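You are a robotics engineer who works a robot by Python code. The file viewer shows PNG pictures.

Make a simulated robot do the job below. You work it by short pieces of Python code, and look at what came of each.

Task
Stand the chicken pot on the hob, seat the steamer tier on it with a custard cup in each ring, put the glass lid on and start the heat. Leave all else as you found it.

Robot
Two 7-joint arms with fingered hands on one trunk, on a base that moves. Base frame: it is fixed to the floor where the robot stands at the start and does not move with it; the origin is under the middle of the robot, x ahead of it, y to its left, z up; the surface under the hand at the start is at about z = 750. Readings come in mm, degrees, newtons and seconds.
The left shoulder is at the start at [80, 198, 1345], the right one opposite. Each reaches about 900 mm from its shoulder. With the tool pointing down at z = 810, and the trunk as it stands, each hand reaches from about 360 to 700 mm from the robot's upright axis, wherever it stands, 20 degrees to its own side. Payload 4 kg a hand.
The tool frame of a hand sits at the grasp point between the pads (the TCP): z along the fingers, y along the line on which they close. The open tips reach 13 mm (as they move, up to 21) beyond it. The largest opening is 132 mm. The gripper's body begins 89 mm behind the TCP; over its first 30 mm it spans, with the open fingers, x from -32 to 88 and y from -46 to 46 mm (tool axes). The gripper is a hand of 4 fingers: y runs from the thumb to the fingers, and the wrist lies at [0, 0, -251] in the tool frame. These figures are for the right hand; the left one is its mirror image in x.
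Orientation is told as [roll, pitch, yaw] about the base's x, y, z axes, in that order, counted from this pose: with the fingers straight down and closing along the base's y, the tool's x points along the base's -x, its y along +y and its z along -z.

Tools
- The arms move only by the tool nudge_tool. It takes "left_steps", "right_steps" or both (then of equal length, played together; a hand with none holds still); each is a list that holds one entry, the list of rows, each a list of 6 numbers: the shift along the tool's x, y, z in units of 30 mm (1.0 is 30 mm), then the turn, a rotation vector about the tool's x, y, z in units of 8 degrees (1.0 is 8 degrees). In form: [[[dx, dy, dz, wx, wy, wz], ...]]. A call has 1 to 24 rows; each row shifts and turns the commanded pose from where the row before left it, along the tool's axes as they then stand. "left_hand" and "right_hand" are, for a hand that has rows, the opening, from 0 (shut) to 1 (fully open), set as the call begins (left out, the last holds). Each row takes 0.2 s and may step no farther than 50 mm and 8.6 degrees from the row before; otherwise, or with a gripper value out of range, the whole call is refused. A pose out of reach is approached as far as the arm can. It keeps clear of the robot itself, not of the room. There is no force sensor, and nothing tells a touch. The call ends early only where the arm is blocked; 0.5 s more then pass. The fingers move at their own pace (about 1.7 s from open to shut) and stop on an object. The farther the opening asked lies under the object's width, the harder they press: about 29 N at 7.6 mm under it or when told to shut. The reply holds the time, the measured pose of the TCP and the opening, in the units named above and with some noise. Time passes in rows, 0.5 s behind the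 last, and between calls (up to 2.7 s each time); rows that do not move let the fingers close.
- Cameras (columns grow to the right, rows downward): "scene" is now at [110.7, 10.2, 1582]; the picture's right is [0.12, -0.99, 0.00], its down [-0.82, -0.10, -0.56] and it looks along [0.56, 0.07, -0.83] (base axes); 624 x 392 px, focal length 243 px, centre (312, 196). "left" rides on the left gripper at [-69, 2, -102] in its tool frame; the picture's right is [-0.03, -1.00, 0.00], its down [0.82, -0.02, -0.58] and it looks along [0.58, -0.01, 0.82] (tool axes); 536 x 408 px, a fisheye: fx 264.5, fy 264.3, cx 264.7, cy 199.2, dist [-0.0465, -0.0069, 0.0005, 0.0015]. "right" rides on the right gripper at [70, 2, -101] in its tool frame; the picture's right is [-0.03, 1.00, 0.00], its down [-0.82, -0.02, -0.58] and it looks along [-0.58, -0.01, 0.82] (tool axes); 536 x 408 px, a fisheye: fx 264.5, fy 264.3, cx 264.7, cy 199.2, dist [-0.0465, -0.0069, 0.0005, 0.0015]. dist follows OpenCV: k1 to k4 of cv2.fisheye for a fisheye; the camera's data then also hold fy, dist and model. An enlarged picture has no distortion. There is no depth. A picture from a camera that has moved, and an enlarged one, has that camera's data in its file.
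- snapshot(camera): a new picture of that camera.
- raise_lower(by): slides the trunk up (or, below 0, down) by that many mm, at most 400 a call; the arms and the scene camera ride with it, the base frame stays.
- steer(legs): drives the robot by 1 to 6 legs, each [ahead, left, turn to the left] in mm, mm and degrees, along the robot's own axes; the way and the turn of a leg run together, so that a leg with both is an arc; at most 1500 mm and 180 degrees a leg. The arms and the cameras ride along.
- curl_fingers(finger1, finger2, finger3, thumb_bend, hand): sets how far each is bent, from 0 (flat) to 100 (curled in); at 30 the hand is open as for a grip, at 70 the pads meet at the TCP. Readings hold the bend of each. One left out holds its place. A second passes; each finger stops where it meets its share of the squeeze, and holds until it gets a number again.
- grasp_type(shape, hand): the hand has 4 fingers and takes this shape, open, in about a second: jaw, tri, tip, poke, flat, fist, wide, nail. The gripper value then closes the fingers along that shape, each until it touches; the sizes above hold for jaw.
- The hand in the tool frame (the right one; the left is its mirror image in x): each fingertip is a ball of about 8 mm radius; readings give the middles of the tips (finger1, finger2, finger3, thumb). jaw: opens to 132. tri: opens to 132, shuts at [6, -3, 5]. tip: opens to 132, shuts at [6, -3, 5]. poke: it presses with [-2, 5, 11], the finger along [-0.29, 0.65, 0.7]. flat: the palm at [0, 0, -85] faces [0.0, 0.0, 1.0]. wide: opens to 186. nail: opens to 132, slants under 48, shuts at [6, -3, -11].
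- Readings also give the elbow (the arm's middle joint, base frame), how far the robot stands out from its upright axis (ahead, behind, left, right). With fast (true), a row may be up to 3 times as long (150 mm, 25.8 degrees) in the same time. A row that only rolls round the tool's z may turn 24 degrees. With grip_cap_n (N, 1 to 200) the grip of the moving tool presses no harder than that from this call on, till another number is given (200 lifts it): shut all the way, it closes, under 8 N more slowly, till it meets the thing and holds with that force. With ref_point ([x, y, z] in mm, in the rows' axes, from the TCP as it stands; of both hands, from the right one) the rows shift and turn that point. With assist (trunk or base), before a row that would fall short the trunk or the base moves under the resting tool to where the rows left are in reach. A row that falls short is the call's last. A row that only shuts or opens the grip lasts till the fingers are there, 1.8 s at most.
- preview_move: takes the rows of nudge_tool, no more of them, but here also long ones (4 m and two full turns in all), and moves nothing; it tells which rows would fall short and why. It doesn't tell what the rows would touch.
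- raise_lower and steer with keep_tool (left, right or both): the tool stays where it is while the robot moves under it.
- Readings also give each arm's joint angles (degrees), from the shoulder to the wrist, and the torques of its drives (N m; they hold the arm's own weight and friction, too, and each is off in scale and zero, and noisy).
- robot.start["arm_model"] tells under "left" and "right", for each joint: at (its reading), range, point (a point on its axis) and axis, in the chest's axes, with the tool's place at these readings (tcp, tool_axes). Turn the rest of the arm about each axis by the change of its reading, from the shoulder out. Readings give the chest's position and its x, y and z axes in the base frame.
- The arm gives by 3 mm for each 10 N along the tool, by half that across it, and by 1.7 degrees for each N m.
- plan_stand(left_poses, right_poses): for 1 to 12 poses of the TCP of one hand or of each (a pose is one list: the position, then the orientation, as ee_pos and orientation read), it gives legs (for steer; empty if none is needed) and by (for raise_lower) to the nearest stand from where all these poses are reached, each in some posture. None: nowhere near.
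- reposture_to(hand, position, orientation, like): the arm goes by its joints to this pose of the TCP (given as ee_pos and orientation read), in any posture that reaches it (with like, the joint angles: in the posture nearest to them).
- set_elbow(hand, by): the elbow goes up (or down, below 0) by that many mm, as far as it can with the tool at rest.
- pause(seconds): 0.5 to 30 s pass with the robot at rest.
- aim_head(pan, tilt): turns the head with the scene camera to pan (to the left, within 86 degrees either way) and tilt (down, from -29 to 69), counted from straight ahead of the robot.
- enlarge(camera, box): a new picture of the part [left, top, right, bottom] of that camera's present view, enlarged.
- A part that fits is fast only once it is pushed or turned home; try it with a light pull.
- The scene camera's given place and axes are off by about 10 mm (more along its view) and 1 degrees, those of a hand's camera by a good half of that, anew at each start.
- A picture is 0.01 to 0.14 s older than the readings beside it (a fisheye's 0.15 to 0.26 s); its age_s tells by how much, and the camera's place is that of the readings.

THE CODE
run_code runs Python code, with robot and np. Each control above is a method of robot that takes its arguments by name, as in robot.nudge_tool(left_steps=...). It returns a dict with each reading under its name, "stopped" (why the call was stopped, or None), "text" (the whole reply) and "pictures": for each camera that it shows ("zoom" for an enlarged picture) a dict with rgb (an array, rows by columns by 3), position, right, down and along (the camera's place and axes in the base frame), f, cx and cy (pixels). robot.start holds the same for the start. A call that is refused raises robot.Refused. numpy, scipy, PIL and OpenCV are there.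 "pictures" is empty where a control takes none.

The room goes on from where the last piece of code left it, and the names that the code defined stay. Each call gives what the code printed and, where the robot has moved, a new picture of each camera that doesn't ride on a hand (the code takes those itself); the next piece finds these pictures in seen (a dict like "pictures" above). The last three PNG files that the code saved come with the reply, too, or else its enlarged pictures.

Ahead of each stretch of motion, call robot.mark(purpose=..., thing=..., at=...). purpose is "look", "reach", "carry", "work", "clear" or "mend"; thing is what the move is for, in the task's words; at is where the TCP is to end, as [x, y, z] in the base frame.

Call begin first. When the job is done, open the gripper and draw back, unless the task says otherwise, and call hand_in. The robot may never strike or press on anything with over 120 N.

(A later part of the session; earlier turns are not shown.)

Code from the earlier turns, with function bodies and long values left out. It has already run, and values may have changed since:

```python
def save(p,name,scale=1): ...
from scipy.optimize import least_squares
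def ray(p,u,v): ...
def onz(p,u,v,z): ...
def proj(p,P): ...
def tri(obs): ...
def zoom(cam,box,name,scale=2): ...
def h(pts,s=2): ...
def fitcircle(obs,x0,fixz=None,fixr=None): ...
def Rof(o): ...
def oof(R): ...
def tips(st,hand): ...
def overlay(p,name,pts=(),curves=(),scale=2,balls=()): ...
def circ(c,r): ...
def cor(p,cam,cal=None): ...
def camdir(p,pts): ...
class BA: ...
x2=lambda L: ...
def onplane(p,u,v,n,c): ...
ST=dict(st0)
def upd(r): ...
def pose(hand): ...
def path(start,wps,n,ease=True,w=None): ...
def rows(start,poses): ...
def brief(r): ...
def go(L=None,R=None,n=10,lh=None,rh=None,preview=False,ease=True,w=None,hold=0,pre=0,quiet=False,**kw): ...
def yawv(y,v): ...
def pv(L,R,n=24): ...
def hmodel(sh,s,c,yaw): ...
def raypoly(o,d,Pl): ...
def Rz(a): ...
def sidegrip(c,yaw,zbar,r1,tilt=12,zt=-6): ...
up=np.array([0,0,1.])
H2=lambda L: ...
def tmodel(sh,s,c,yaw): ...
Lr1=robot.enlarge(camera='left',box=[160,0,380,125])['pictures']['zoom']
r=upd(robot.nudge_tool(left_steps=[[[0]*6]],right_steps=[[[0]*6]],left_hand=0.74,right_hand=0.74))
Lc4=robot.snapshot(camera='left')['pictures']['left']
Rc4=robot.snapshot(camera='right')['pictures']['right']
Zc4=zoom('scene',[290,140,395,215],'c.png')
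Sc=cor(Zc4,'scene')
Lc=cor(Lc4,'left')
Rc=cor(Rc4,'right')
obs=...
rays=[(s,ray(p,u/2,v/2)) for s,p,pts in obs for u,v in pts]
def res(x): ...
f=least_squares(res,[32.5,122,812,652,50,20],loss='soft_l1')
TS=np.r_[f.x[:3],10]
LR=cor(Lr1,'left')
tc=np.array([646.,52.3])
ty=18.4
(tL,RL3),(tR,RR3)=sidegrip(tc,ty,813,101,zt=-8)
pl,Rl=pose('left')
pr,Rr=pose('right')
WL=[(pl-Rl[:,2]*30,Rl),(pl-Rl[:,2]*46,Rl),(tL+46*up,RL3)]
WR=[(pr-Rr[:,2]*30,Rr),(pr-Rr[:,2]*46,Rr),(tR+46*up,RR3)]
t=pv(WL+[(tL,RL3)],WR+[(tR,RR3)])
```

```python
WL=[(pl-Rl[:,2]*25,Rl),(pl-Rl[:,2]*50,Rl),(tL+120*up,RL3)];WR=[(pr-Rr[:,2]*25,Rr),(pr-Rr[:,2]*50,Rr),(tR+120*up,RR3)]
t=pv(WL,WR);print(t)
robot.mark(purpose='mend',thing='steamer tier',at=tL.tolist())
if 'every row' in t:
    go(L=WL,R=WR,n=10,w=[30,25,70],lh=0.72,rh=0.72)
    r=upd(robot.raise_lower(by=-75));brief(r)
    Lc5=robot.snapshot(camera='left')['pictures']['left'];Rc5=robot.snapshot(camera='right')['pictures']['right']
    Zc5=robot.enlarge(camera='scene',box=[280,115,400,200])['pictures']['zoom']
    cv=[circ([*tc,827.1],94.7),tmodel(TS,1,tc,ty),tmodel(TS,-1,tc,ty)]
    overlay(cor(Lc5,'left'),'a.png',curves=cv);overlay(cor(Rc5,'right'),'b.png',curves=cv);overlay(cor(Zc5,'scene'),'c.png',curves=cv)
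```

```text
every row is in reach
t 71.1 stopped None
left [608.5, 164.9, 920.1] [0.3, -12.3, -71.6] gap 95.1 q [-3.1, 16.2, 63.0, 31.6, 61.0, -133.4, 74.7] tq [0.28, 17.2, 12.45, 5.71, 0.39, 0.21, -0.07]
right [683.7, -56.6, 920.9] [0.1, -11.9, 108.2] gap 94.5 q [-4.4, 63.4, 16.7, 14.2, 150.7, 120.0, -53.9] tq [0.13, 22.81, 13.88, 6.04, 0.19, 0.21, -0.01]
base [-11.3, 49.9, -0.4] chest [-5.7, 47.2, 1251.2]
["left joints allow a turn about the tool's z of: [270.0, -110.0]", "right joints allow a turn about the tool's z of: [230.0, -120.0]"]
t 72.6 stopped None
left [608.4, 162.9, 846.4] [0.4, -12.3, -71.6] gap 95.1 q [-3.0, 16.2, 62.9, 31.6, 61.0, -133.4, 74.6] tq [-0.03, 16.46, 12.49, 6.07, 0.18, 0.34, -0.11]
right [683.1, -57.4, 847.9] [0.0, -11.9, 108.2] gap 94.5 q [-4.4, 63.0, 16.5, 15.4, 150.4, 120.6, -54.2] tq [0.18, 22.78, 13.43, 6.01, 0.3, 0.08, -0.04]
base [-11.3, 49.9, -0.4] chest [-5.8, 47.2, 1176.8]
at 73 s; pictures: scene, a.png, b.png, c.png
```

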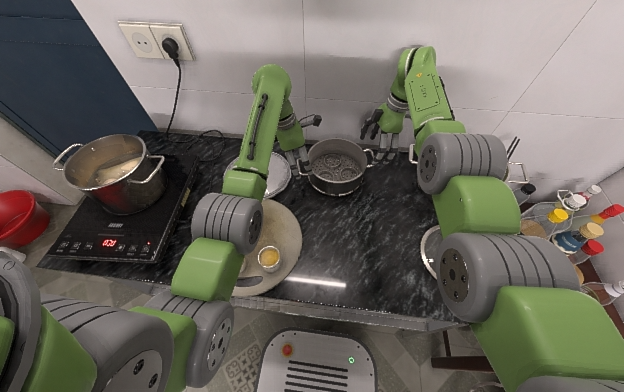

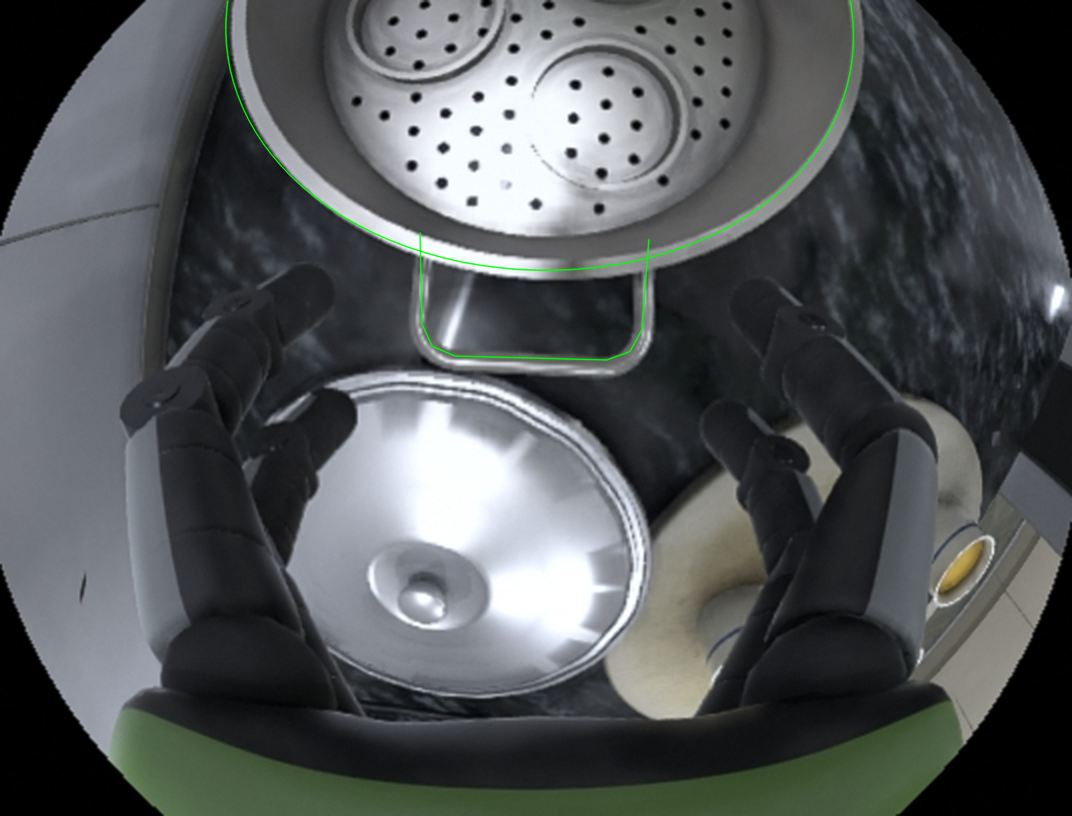

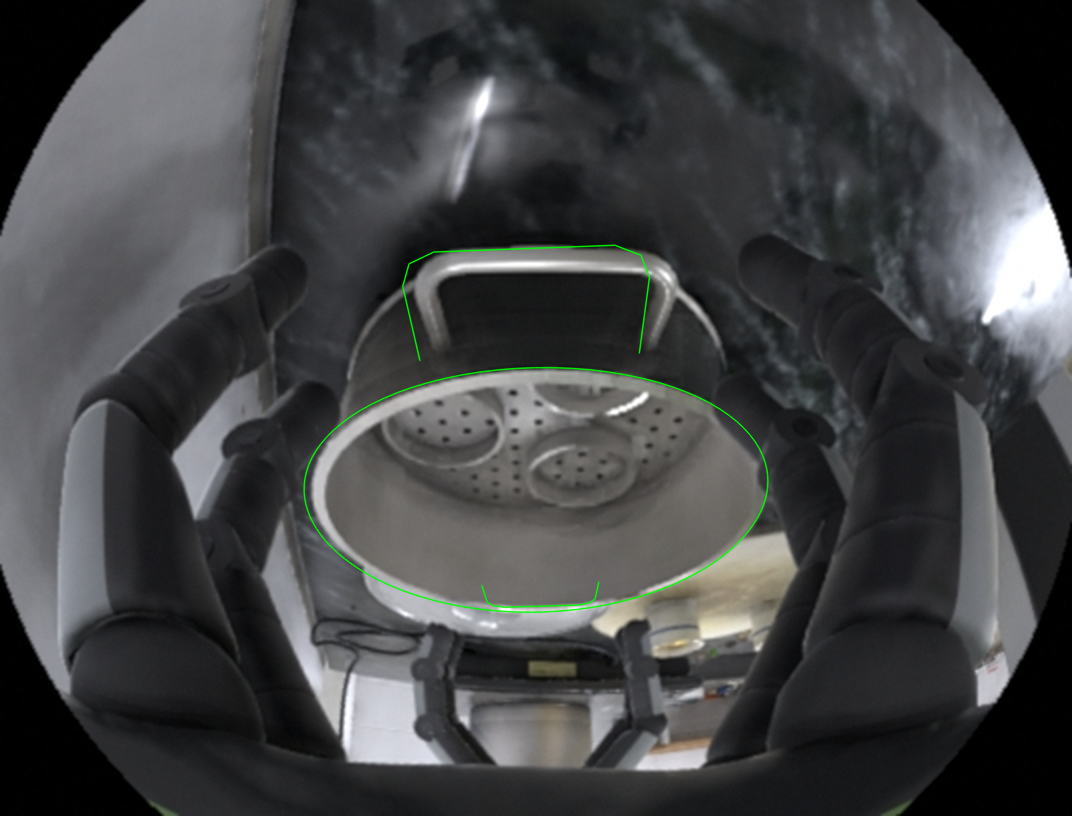

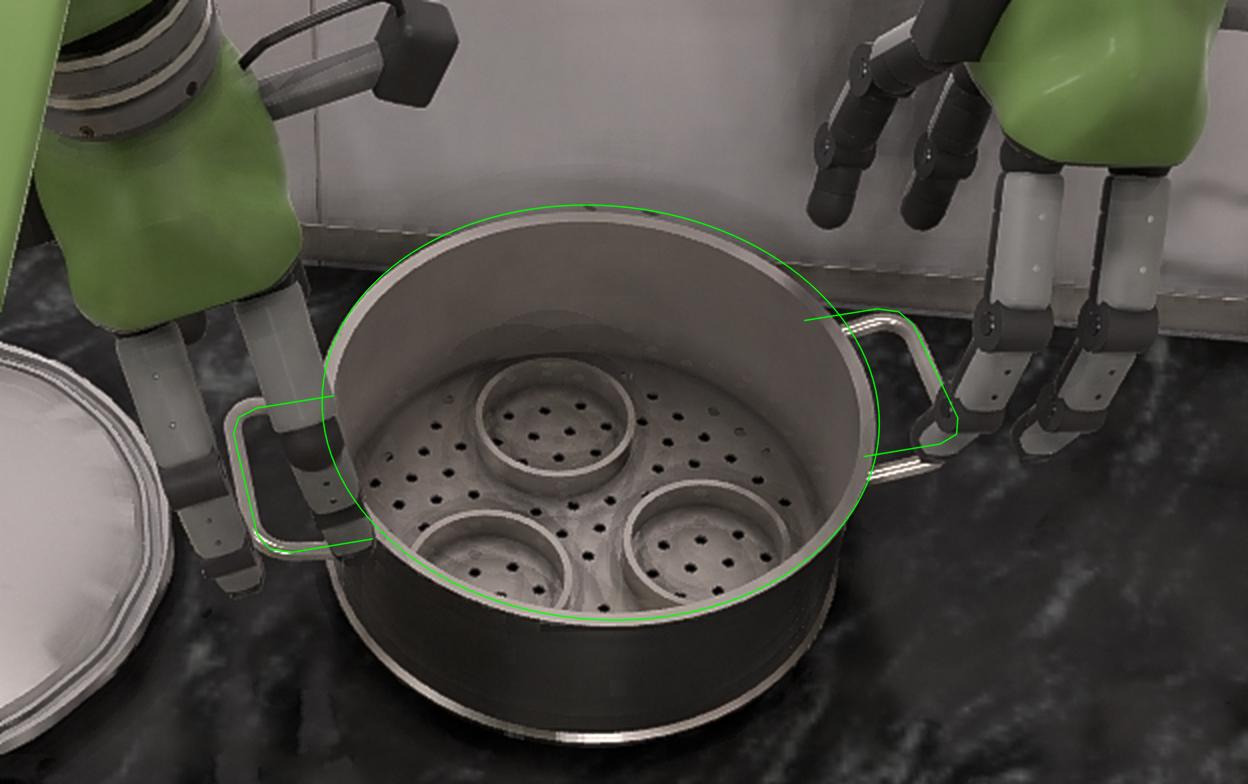

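```python
Sc=cor(Zc5,'scene');Lc=cor(Lc5,'left');Rc=cor(Rc5,'right')
obs=[(1,Sc,[(234,460),(245,510),(300,553)]),(-1,Sc,[(855,328),(885,320),(922,355),(880,472),(910,466)]),
(1,Lc,[(421,275),(418,320),(480,364),(580,368),(644,320),(647,285)]),(-1,Rc,[(436,335),(428,305),(480,262),(600,260),(666,300),(657,330)])]
rays=[(s,ray(p,u/2,v/2)) for s,p,pts in obs for u,v in pts]
def res(x):
    M={s:tmodel([32.9,123,x[0],10],s,x[1:3],x[3]) for s in(1,-1)}
    return [raypoly(o,d,M[s]) for s,(o,d) in rays]
f=least_squares(res,[812,644,53,17],loss='soft_l1');print(np.round(f.x,2).tolist(),np.sqrt(np.mean(f.fun**2)))
tc=f.x[1:3];ty=f.x[3]
(tL,RL3),(tR,RR3)=sidegrip(tc,ty,812,101.5,zt=-8)
print(tL,tR)
t=pv([(tL,RL3)],[(tR,RR3)]);print(t)
if 'every row' in t:
    go(L=[(tL+25*up,RL3),(tL,RL3)],R=[(tR+25*up,RR3),(tR,RR3)],n=5)
    Lc6=robot.snapshot(camera='left')['pictures']['left'];Rc6=robot.snapshot(camera='right')['pictures']['right']
    cv=[circ([*tc,827.1],94.7),tmodel(TS,1,tc,ty),tmodel(TS,-1,tc,ty)]
    overlay(cor(Lc6,'left'),'a.png',curves=cv);overlay(cor(Rc6,'right'),'b.png',curves=cv)
    for hd in('left','right'): print(hd,[yawv(-ty,t-np.r_[tc,812]) for t in tips(ST,hd)])
```

```text
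[813.11, 641.82, 54.06, 16.76] 0.8933099601865673
[608.  166.5 800.4] [675.7 -58.4 800.4]
every row is in reach
t 74.0 stopped None
left [607.7, 166.8, 799.6] [-0.3, -11.8, -73.3] gap 95.1 q [-2.7, 15.9, 57.3, 33.2, 57.3, -128.2, 68.4] tq [0.25, 16.42, 12.93, 6.13, 0.23, 0.28, -0.08]
right [674.0, -55.3, 799.5] [0.2, -12.3, 106.7] gap 94.5 q [-4.3, 58.1, 14.8, 19.8, 152.7, 117.4, -51.3] tq [0.16, 22.29, 13.8, 5.89, 0.26, 0.02, 0.01]
base [-11.3, 49.9, -0.4] chest [-6.1, 48.4, 1172.3]
["left joints allow a turn about the tool's z of: [260.0, -110.0]", "right joints allow a turn about the tool's z of: [220.0, -120.0]"]
left [array([ 55.9,  97.9, -14.7]), array([ 54.7, 133.8, -22.1]), array([-56.4, 134.5, -20.9]), array([-55.1,  98.6, -13.3])]
right [array([ -55.1, -130.9,  -21.2]), array([-56.2, -95.7, -13.9]), array([ 54.4, -95.2, -13.6]), array([  55. , -131.7,  -21.6])]
at 74 s; pictures: scene, a.png, b.png
```

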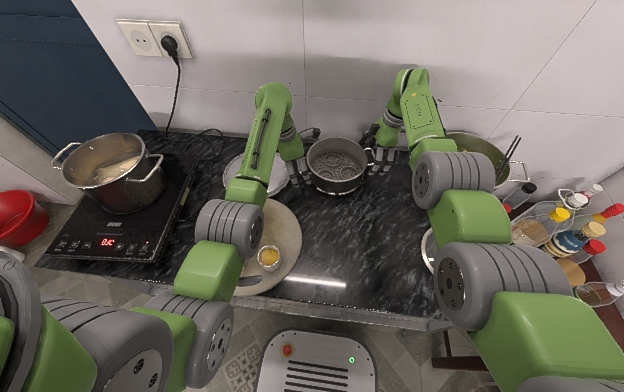

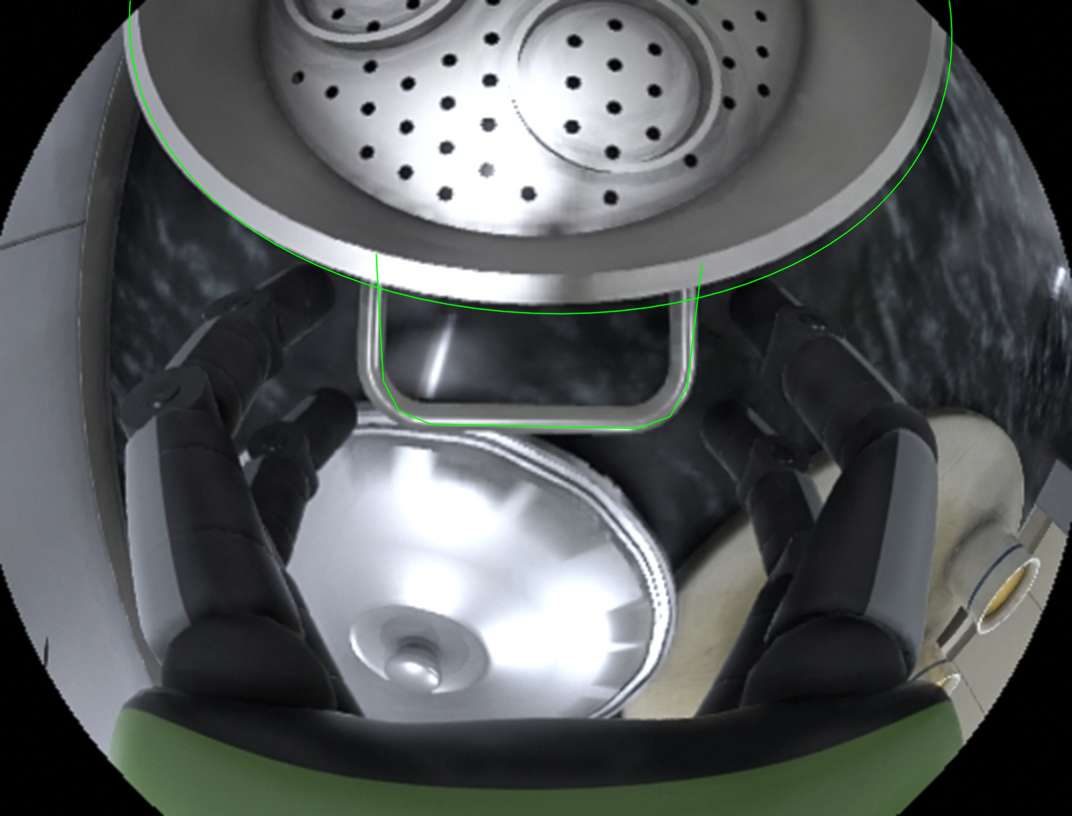

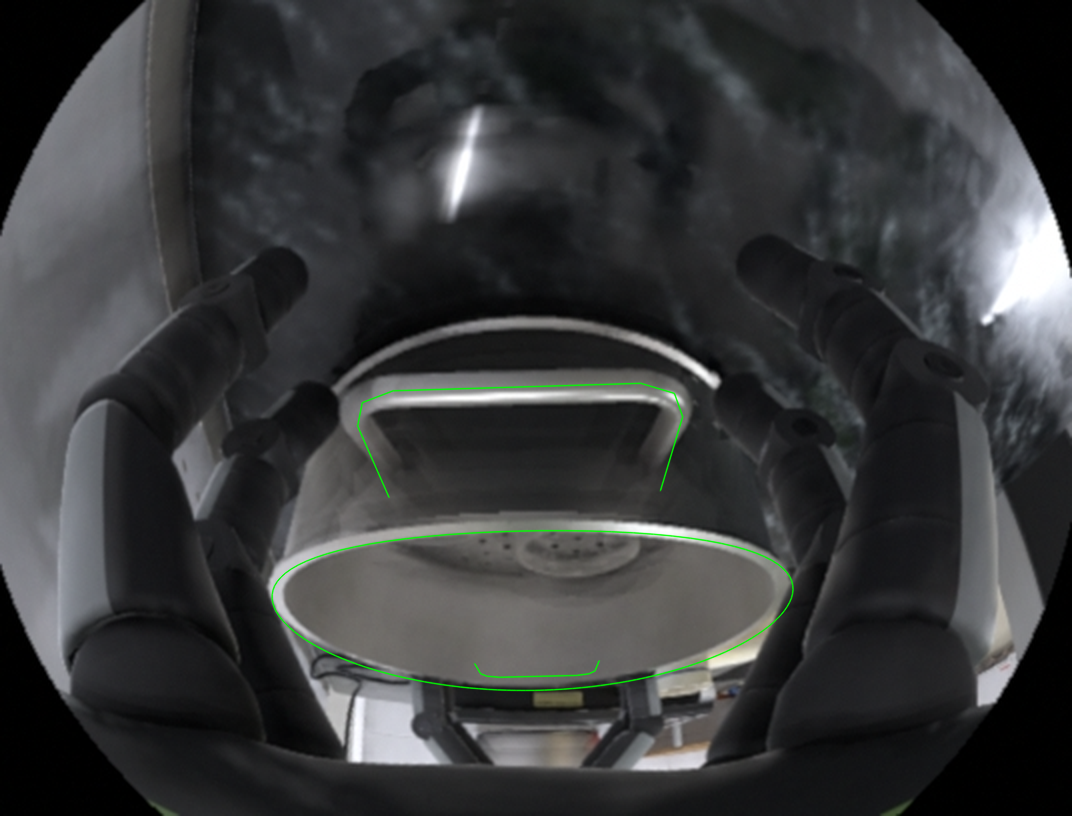

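```python
pl,Rl=pose('left');pr,Rr=pose('right')
go(L=[(pl+yawv(ty,[1,-1,0]),Rl)],R=[(pr+yawv(ty,[0.5,-3.5,0]),Rr)],n=1,hold=4,lh=0.41,rh=0.41)
print(ST['left_fingertips'],ST['right_fingertips'])
Lc7=robot.snapshot(camera='left')['pictures']['left'];Rc7=robot.snapshot(camera='right')['pictures']['right']
overlay(cor(Lc7,'left'),'a.png',curves=cv);overlay(cor(Rc7,'right'),'b.png',curves=cv)
```

```text
t 75.6 stopped None
left [608.2, 167.5, 798.9] [-0.3, -11.8, -73.2] gap 42.8 q [-2.7, 16.4, 56.8, 33.0, 57.1, -127.9, 68.2] tq [0.05, 18.01, 13.22, 6.16, 0.4, 0.24, -0.06]
right [676.7, -59.1, 799.1] [0.2, -12.3, 106.6] gap 52.2 q [-4.0, 59.2, 13.7, 19.5, 153.0, 116.6, -51.4] tq [-0.09, 23.41, 14.0, 5.73, 0.2, 0.32, -0.09]
base [-11.3, 49.9, -0.4] chest [-5.7, 48.3, 1172.2]
["left joints allow a turn about the tool's z of: [260.0, -110.0]", "right joints allow a turn about the tool's z of: [220.0, -120.0]"]
[[-18.2, 25.9, 3.0], [18.0, 12.0, 0.3], [18.1, -11.9, -0.1], [-18.8, -32.6, 3.6]] [[17.8, 33.6, 4.8], [-18.1, 34.3, 5.6], [-17.8, -34.5, 5.5], [19.7, -33.6, 5.1]]
at 76 s; pictures: scene, a.png, b.png
```

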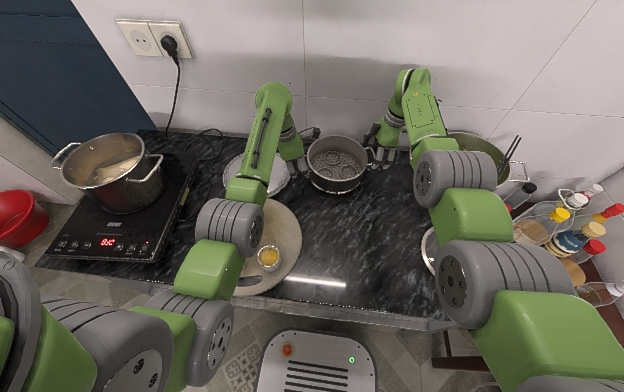

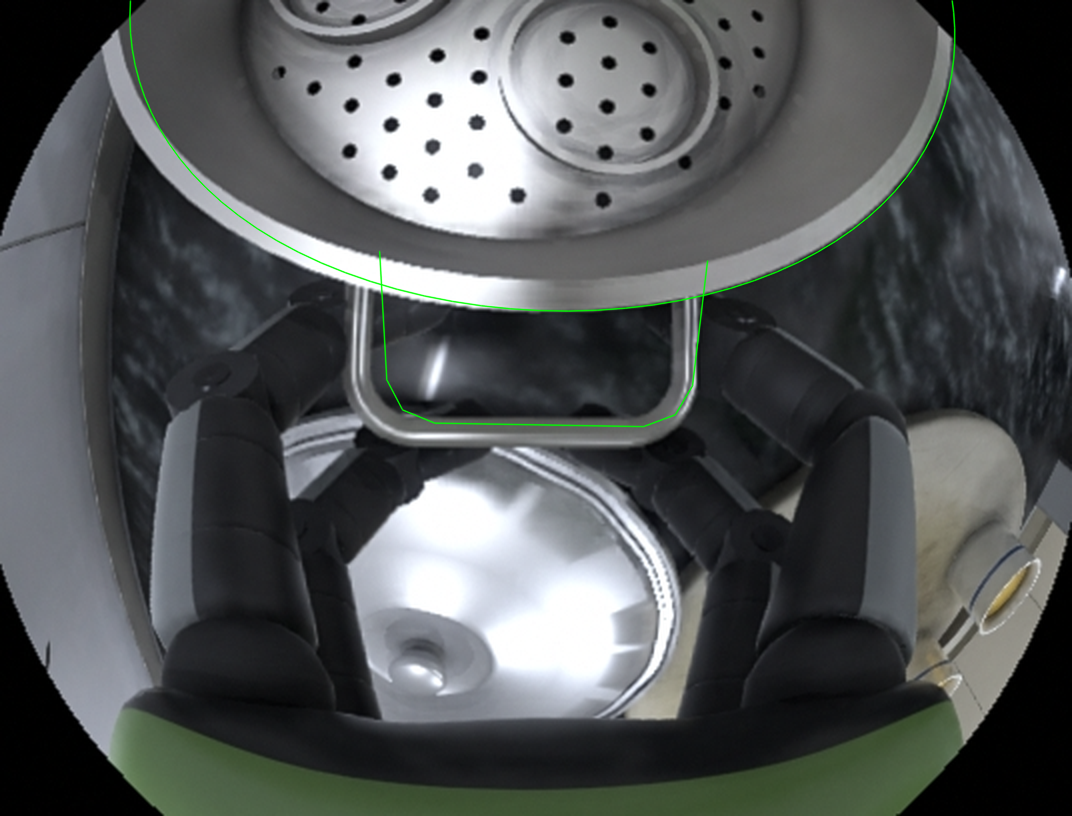

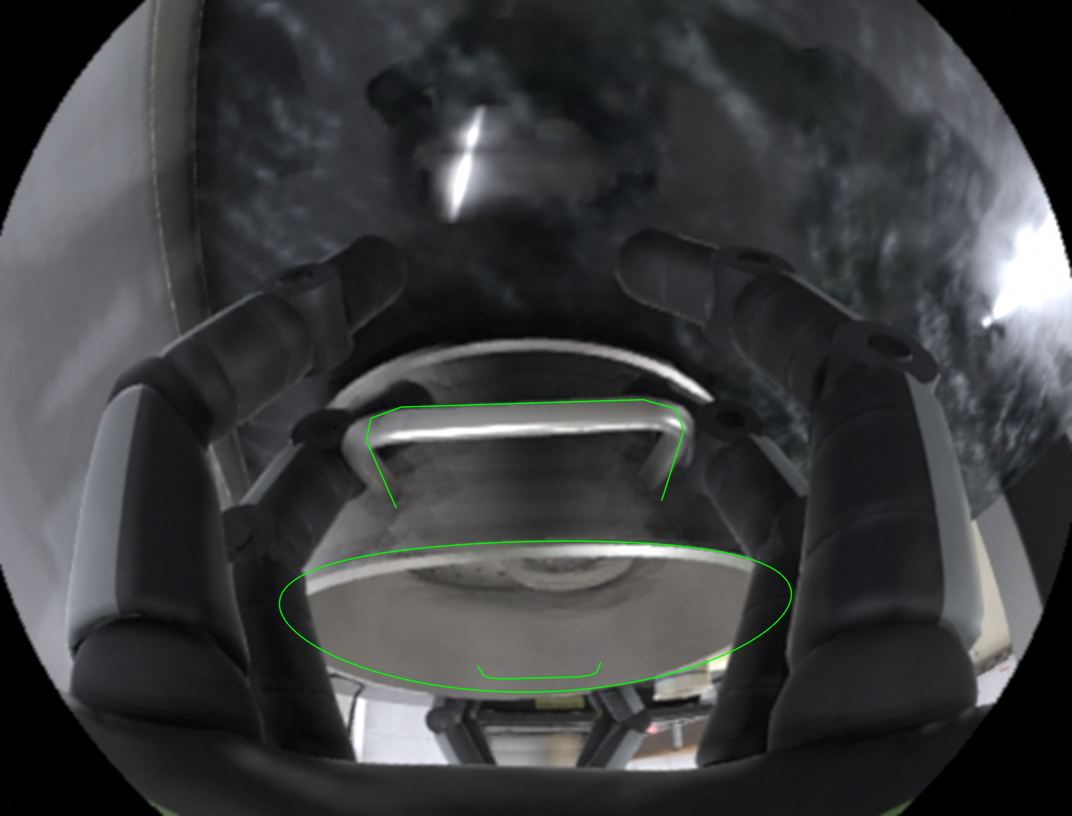

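```python
robot.mark(purpose='carry',thing='steamer tier',at=[469,753,982])
r=upd(robot.raise_lower(by=245));brief(r)
def rigid(newc,dyaw,rot=None):
    pl,Rl=pose('left');pr,Rr=pose('right');c=(pl+pr)/2
    Q=Rz(dyaw) if rot is None else rot
    return (newc+Q@(pl-c),Q@Rl),(newc+Q@(pr-c),Q@Rr)
def two(wps,n,**kw):
    L,R=zip(*[rigid(np.array(c,float),y) for c,y in wps])
    return go(L=list(L),R=list(R),n=n,**kw)
pl,Rl=pose('left');pr,Rr=pose('right');c0=(pl+pr)/2;print(c0)
c1=np.array([487,c0[1]+60,1022])
wps=[(c0+(c1-c0)*s,-16.8*s) for s in(0.25,.5,.75,1)]
L,R=zip(*[rigid(c,y) for c,y in wps])
t=pv(list(L),list(R));print(t)
Lc8=robot.snapshot(camera='left')['pictures']['left'];Rc8=robot.snapshot(camera='right')['pictures']['right']
save(Lc8,'a.png',2);save(Rc8,'b.png',2)
print(ST['left_fingertips'],ST['right_fingertips'])
```

```text
t 79.0 stopped None
left [608.4, 167.0, 1045.7] [-0.3, -11.8, -73.3] gap 45.9 q [-2.8, 16.1, 57.8, 32.3, 57.0, -127.8, 68.1] tq [-0.27, 18.09, 13.54, 6.64, 0.33, 0.53, -0.1]
right [676.4, -60.3, 1042.3] [0.2, -12.2, 106.6] gap 53.7 q [-3.9, 58.3, 15.2, 19.0, 152.8, 117.0, -51.6] tq [0.14, 23.16, 14.49, 5.89, 0.44, 0.26, -0.03]
base [-11.3, 49.9, -0.4] chest [-5.5, 47.5, 1413.9]
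[ 642.4   53.4 1044. ]
every row is in reach
[[-18.3, 30.3, 6.1], [17.9, 28.2, 4.9], [18.3, -27.5, 4.9], [-18.4, -34.2, 6.7]] [[17.4, 35.6, 4.0], [-18.0, 35.2, 5.3], [-17.6, -35.3, 5.1], [18.9, -35.5, 5.2]]
at 79 s; pictures: scene, a.png, b.png
```

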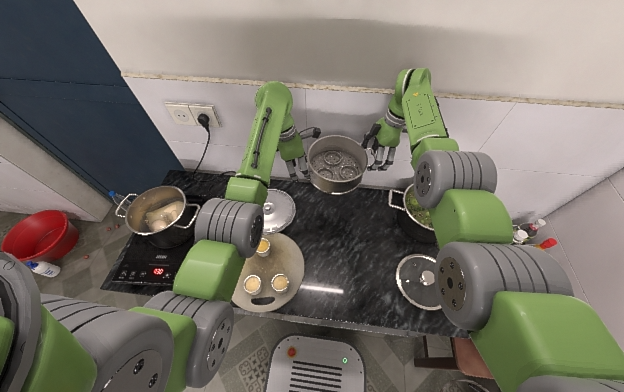

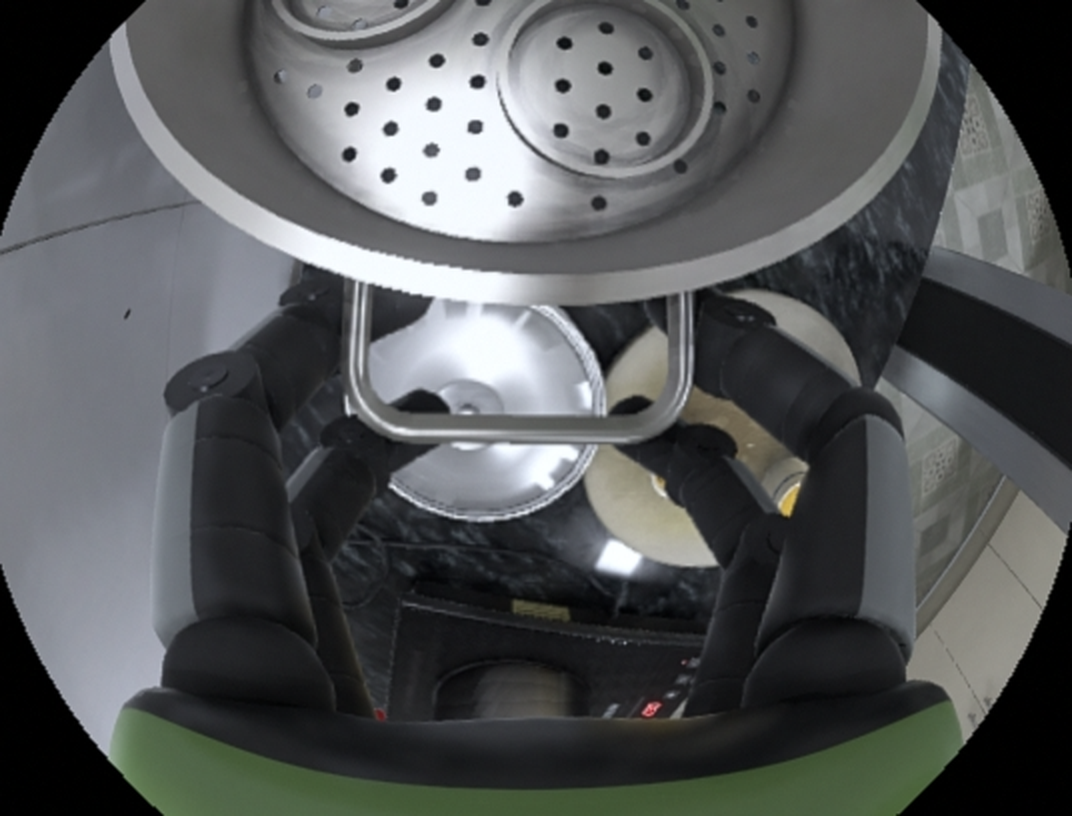

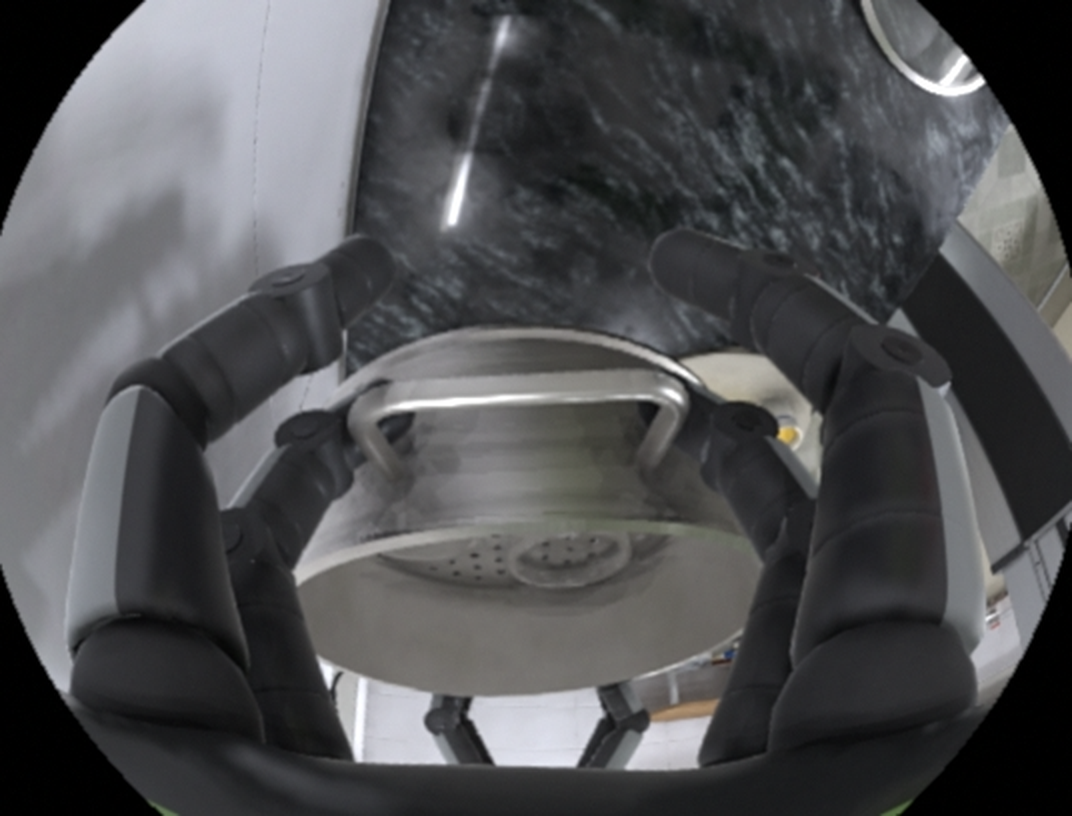

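```python
cups=dict(A=np.array([433.6,290.8,807.6]),B=np.array([312.8,201.4,807.9]),C=np.array([298,292.3,807.5]))
potc=np.array([469.3,636,939.5])
for bx,by in [(-30,560),(-30,500),(-60,500),(-60,440)]:
    o=np.array([-11.3-bx,49.9-by,0])
    L,R=zip(*[rigid(c+o,y) for c,y in [(np.r_[potc[:2],1020],-5),(np.r_[potc[:2],980],-5)]])
    print(bx,by,'tier',pv(list(L),list(R),n=12))
    ty2=12
    for cn,ra in (('A',120),('C',0),('B',240)):
        ang=ra+ty2; yaw=(ang+180)%360-180
        ring=potc+yawv(ang,[46,0,0]);ring[2]=982
        y0=90 if ra==120 else (yaw+50 if ra==0 else yaw+50)
        W=[(cups[cn]+o+[0,0,120],Rof([0,0,(90+y0)/2])),(cups[cn]+o+[0,0,-3],Rof([0,0,y0])),(cups[cn]+o+[30,100,250],Rof([0,0,(y0+yaw)/2])),(ring+o+[0,0,85],Rof([0,0,yaw])),(ring+o,Rof([0,0,yaw]))]
        s=pose('right')
        L1=[(np.array([400,330,1050.]),pose('left')[1])]
        print('   ',cn,pv(L1,W)[:400])
```

```text
-30 560 tier every row is in reach
    A every row is in reach
    C every row is in reach
    B right hand would fall short: row 17, 18, 19, 20, 21, 22, 23, 24 (row 17: the arm would meet the robot's body; short by 44.0 mm and 5.0 degrees; another posture of the arm reaches the last pose; with assist the robot looks for a place from which the rows are in reach)
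-30 500 tier every row is in reach
    A every row is in reach
    C every row is in reach
    B right hand would fall short: row 16 (row 16: the arm would meet the robot's body; short by 25.0 mm and 2.0 degrees; another posture of the arm reaches the last pose; with assist the robot looks for a place from which the rows are in reach)
-60 500 tier every row is in reach
    A every row is in reach
    C every row is in reach
    B right hand would fall short: row 24 (row 24: joint 7 at its end (1 is at the shoulder); short by 12.0 mm and 0.0 degrees; the last pose is in reach with the trunk moved by -50.0 mm; with assist the robot looks for a place from which the rows are in reach)
-60 440 tier every row is in reach
    A every row is in reach
    C right hand would fall short: row 24 (row 24: the arm is stretched; short by 52.0 mm and 0.0 degrees; no clear posture reaches the last pose from here; it does with the base 141.0 mm ahead and 141.0 to the left; it does with the tool turned by [25.0, -16.0, 0.0] degrees about the base axes; with assist the robot looks for a place from which the rows are in reach)
    B right hand would fall short: row 24 (row 24: joint 7 at its end (1 is at the shoulder); short by 66.0 mm and 0.0 degrees; no clear posture reaches the last pose from here; it does with the base 71.0 mm ahead and 71.0 to the left; it does with the tool turned by [14.0, -5.0, 0.0] degrees about the base axes; with assist the robot looks for a place from which the rows are in reach)
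at 79 s; pictures: scene
```

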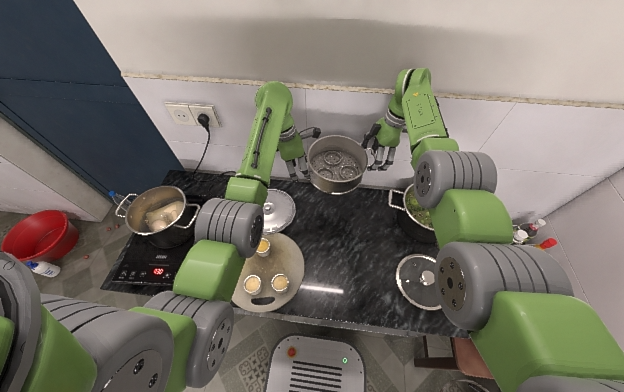

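```python
pl,Rl=pose('left');pr,Rr=pose('right');c0=(pl+pr)/2
c1=np.array([497,155,1020])
wps=[(c0+(c1-c0)*s,-17*s) for s in(0.25,.5,.75,1)]
L,R=zip(*[rigid(c,y) for c,y in wps]);L=list(L);R=list(R)
dz=(pl[2]-pr[2])/2
L=[(p-up*dz*(i+1)/4,Q) for i,(p,Q) in enumerate(L)];R=[(p+up*dz*(i+1)/4,Q) for i,(p,Q) in enumerate(R)]
t=pv(L,R);print(t)
robot.mark(purpose='carry',thing='steamer tier',at=[469,753,982])
if 'every row' in t:
    go(L=L,R=R,n=11,rh=0.35)
    print(ST['left_fingertips'],ST['right_fingertips'])
    r=upd(robot.steer(legs=[[-32,481,0.4]]));brief(r)
    print(ST['left_fingertips'],ST['right_fingertips'])
    Ld1=robot.snapshot(camera='left')['pictures']['left'];Rd1=robot.snapshot(camera='right')['pictures']['right']
    Zd1=robot.enlarge(camera='scene',box=[225,155,360,275])['pictures']['zoom']
    cv=[circ(potc,95.4)]
    overlay(cor(Ld1,'left'),'a.png',curves=cv);overlay(cor(Rd1,'right'),'b.png',curves=cv);overlay(cor(Zd1,'scene'),'c.png',curves=cv)
```

```text
every row is in reach
t 82.3 stopped None
left [497.8, 272.3, 1018.7] [-0.3, -11.8, -90.0] gap 52.8 q [11.0, -11.7, 74.5, 45.2, 67.6, -141.8, 48.6] tq [0.01, 12.24, 12.24, 5.39, 0.27, 0.25, -0.09]
right [494.3, 38.5, 1020.9] [0.0, -12.3, 90.1] gap 45.9 q [-18.0, -3.3, 58.6, 57.6, 138.7, 139.4, -31.5] tq [0.39, 13.66, 13.15, 5.57, 0.19, 0.04, -0.03]
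base [-11.3, 49.9, -0.4] chest [-8.6, 47.9, 1415.6]
["left joints allow a turn about the tool's z of: [240.0, -130.0]", "right joints allow a turn about the tool's z of: [220.0, -150.0]"]
[[-17.8, 35.0, 5.4], [18.0, 34.4, 4.2], [18.2, -36.0, 4.7], [-18.3, -34.9, 4.9]] [[17.8, 31.1, 5.0], [-18.1, 30.9, 5.2], [-17.7, -30.6, 5.0], [19.0, -30.8, 5.4]]
t 86.0 stopped None
left [463.1, 768.1, 1017.8] [-0.1, -11.9, -89.3] gap 52.8 q [11.0, -11.7, 74.5, 45.2, 67.6, -141.8, 48.6] tq [-0.15, 12.02, 12.24, 5.58, 0.29, 0.28, -0.07]
right [462.9, 533.0, 1021.1] [-0.1, -12.1, 90.8] gap 45.9 q [-18.0, -3.3, 58.7, 57.6, 138.7, 139.4, -31.6] tq [0.49, 13.47, 12.76, 5.38, 0.18, 0.02, -0.04]
base [-45.4, 534.3, 0.3] chest [-40.0, 537.7, 1414.6]
[[-17.8, 35.0, 5.4], [18.0, 34.4, 4.2], [18.2, -36.0, 4.7], [-18.3, -34.9, 4.9]] [[17.8, 31.1, 5.0], [-18.1, 30.9, 5.2], [-17.7, -30.6, 5.0], [19.0, -30.8, 5.4]]
at 86 s; pictures: scene, a.png, b.png, c.png
```

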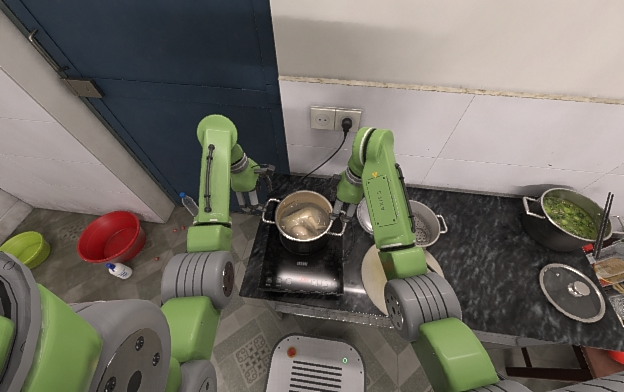

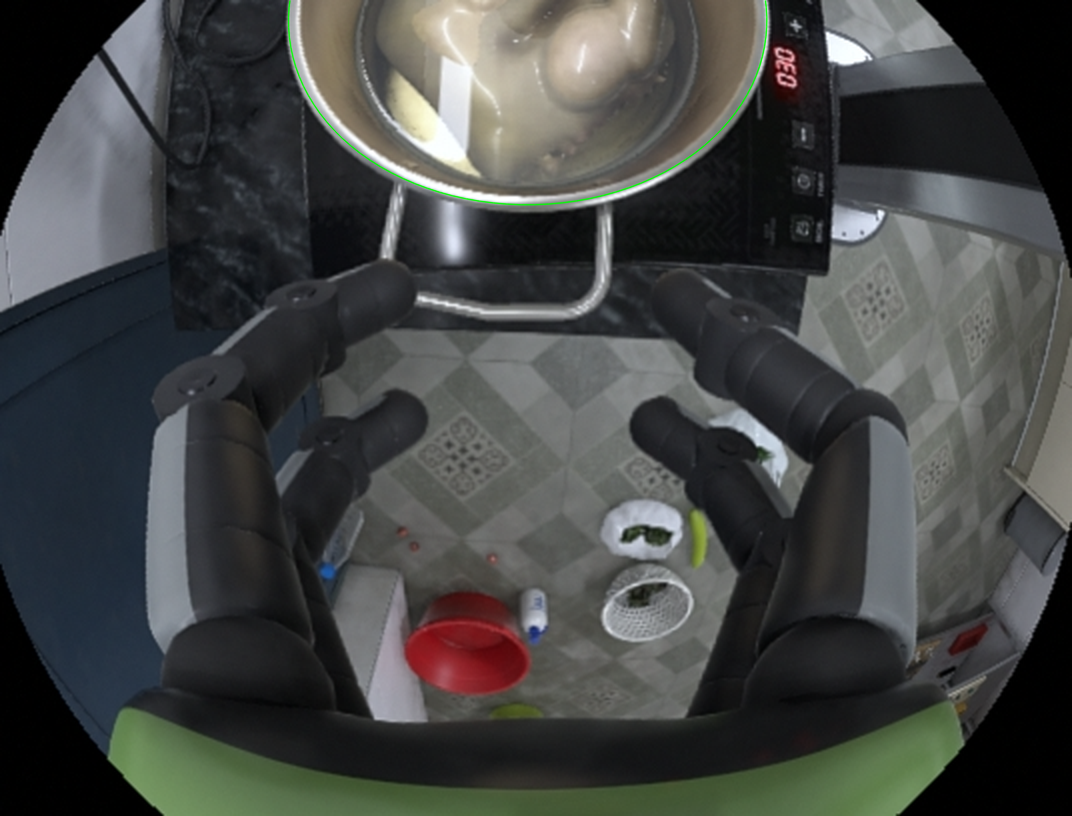

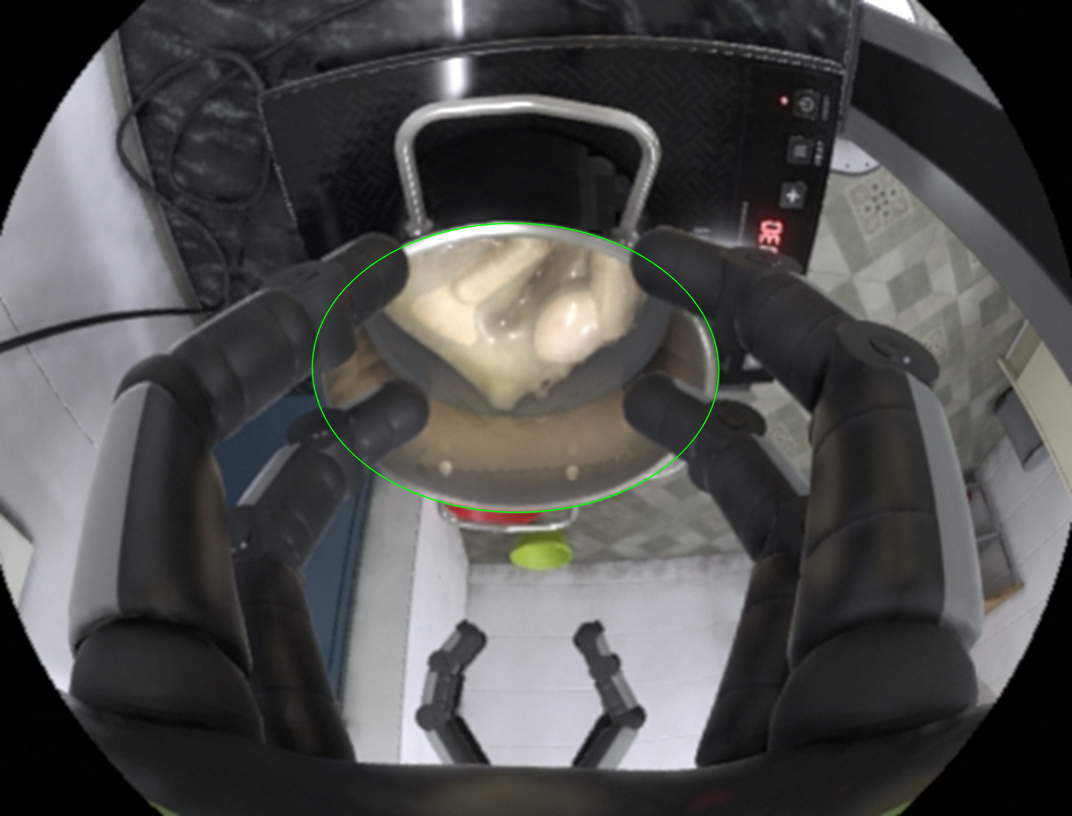

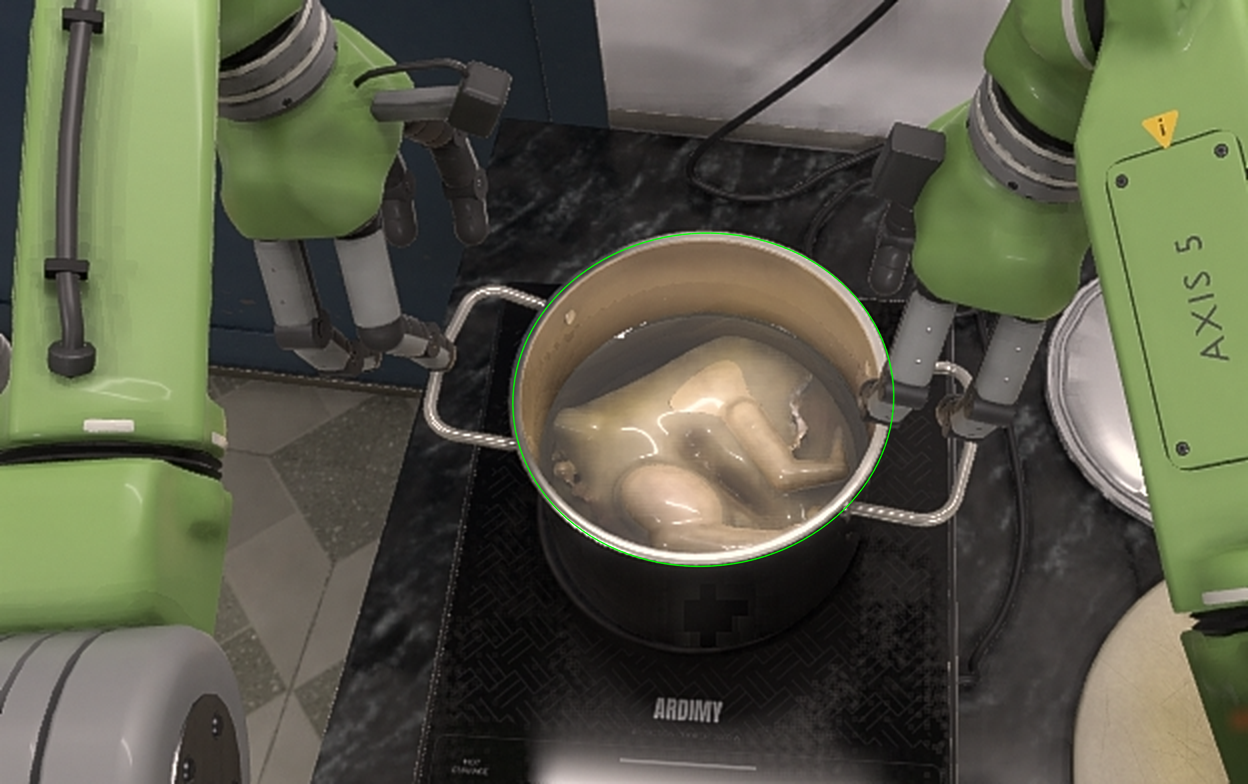

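```python
Ze1=zoom('scene',[345,180,465,275],'a.png')
Ze2=zoom('scene',[340,215,470,330],'b.png')
Re1=zoom('right',[150,0,420,60],'c.png')
```

```text
at 86 s; pictures: a.png, b.png, c.png
```

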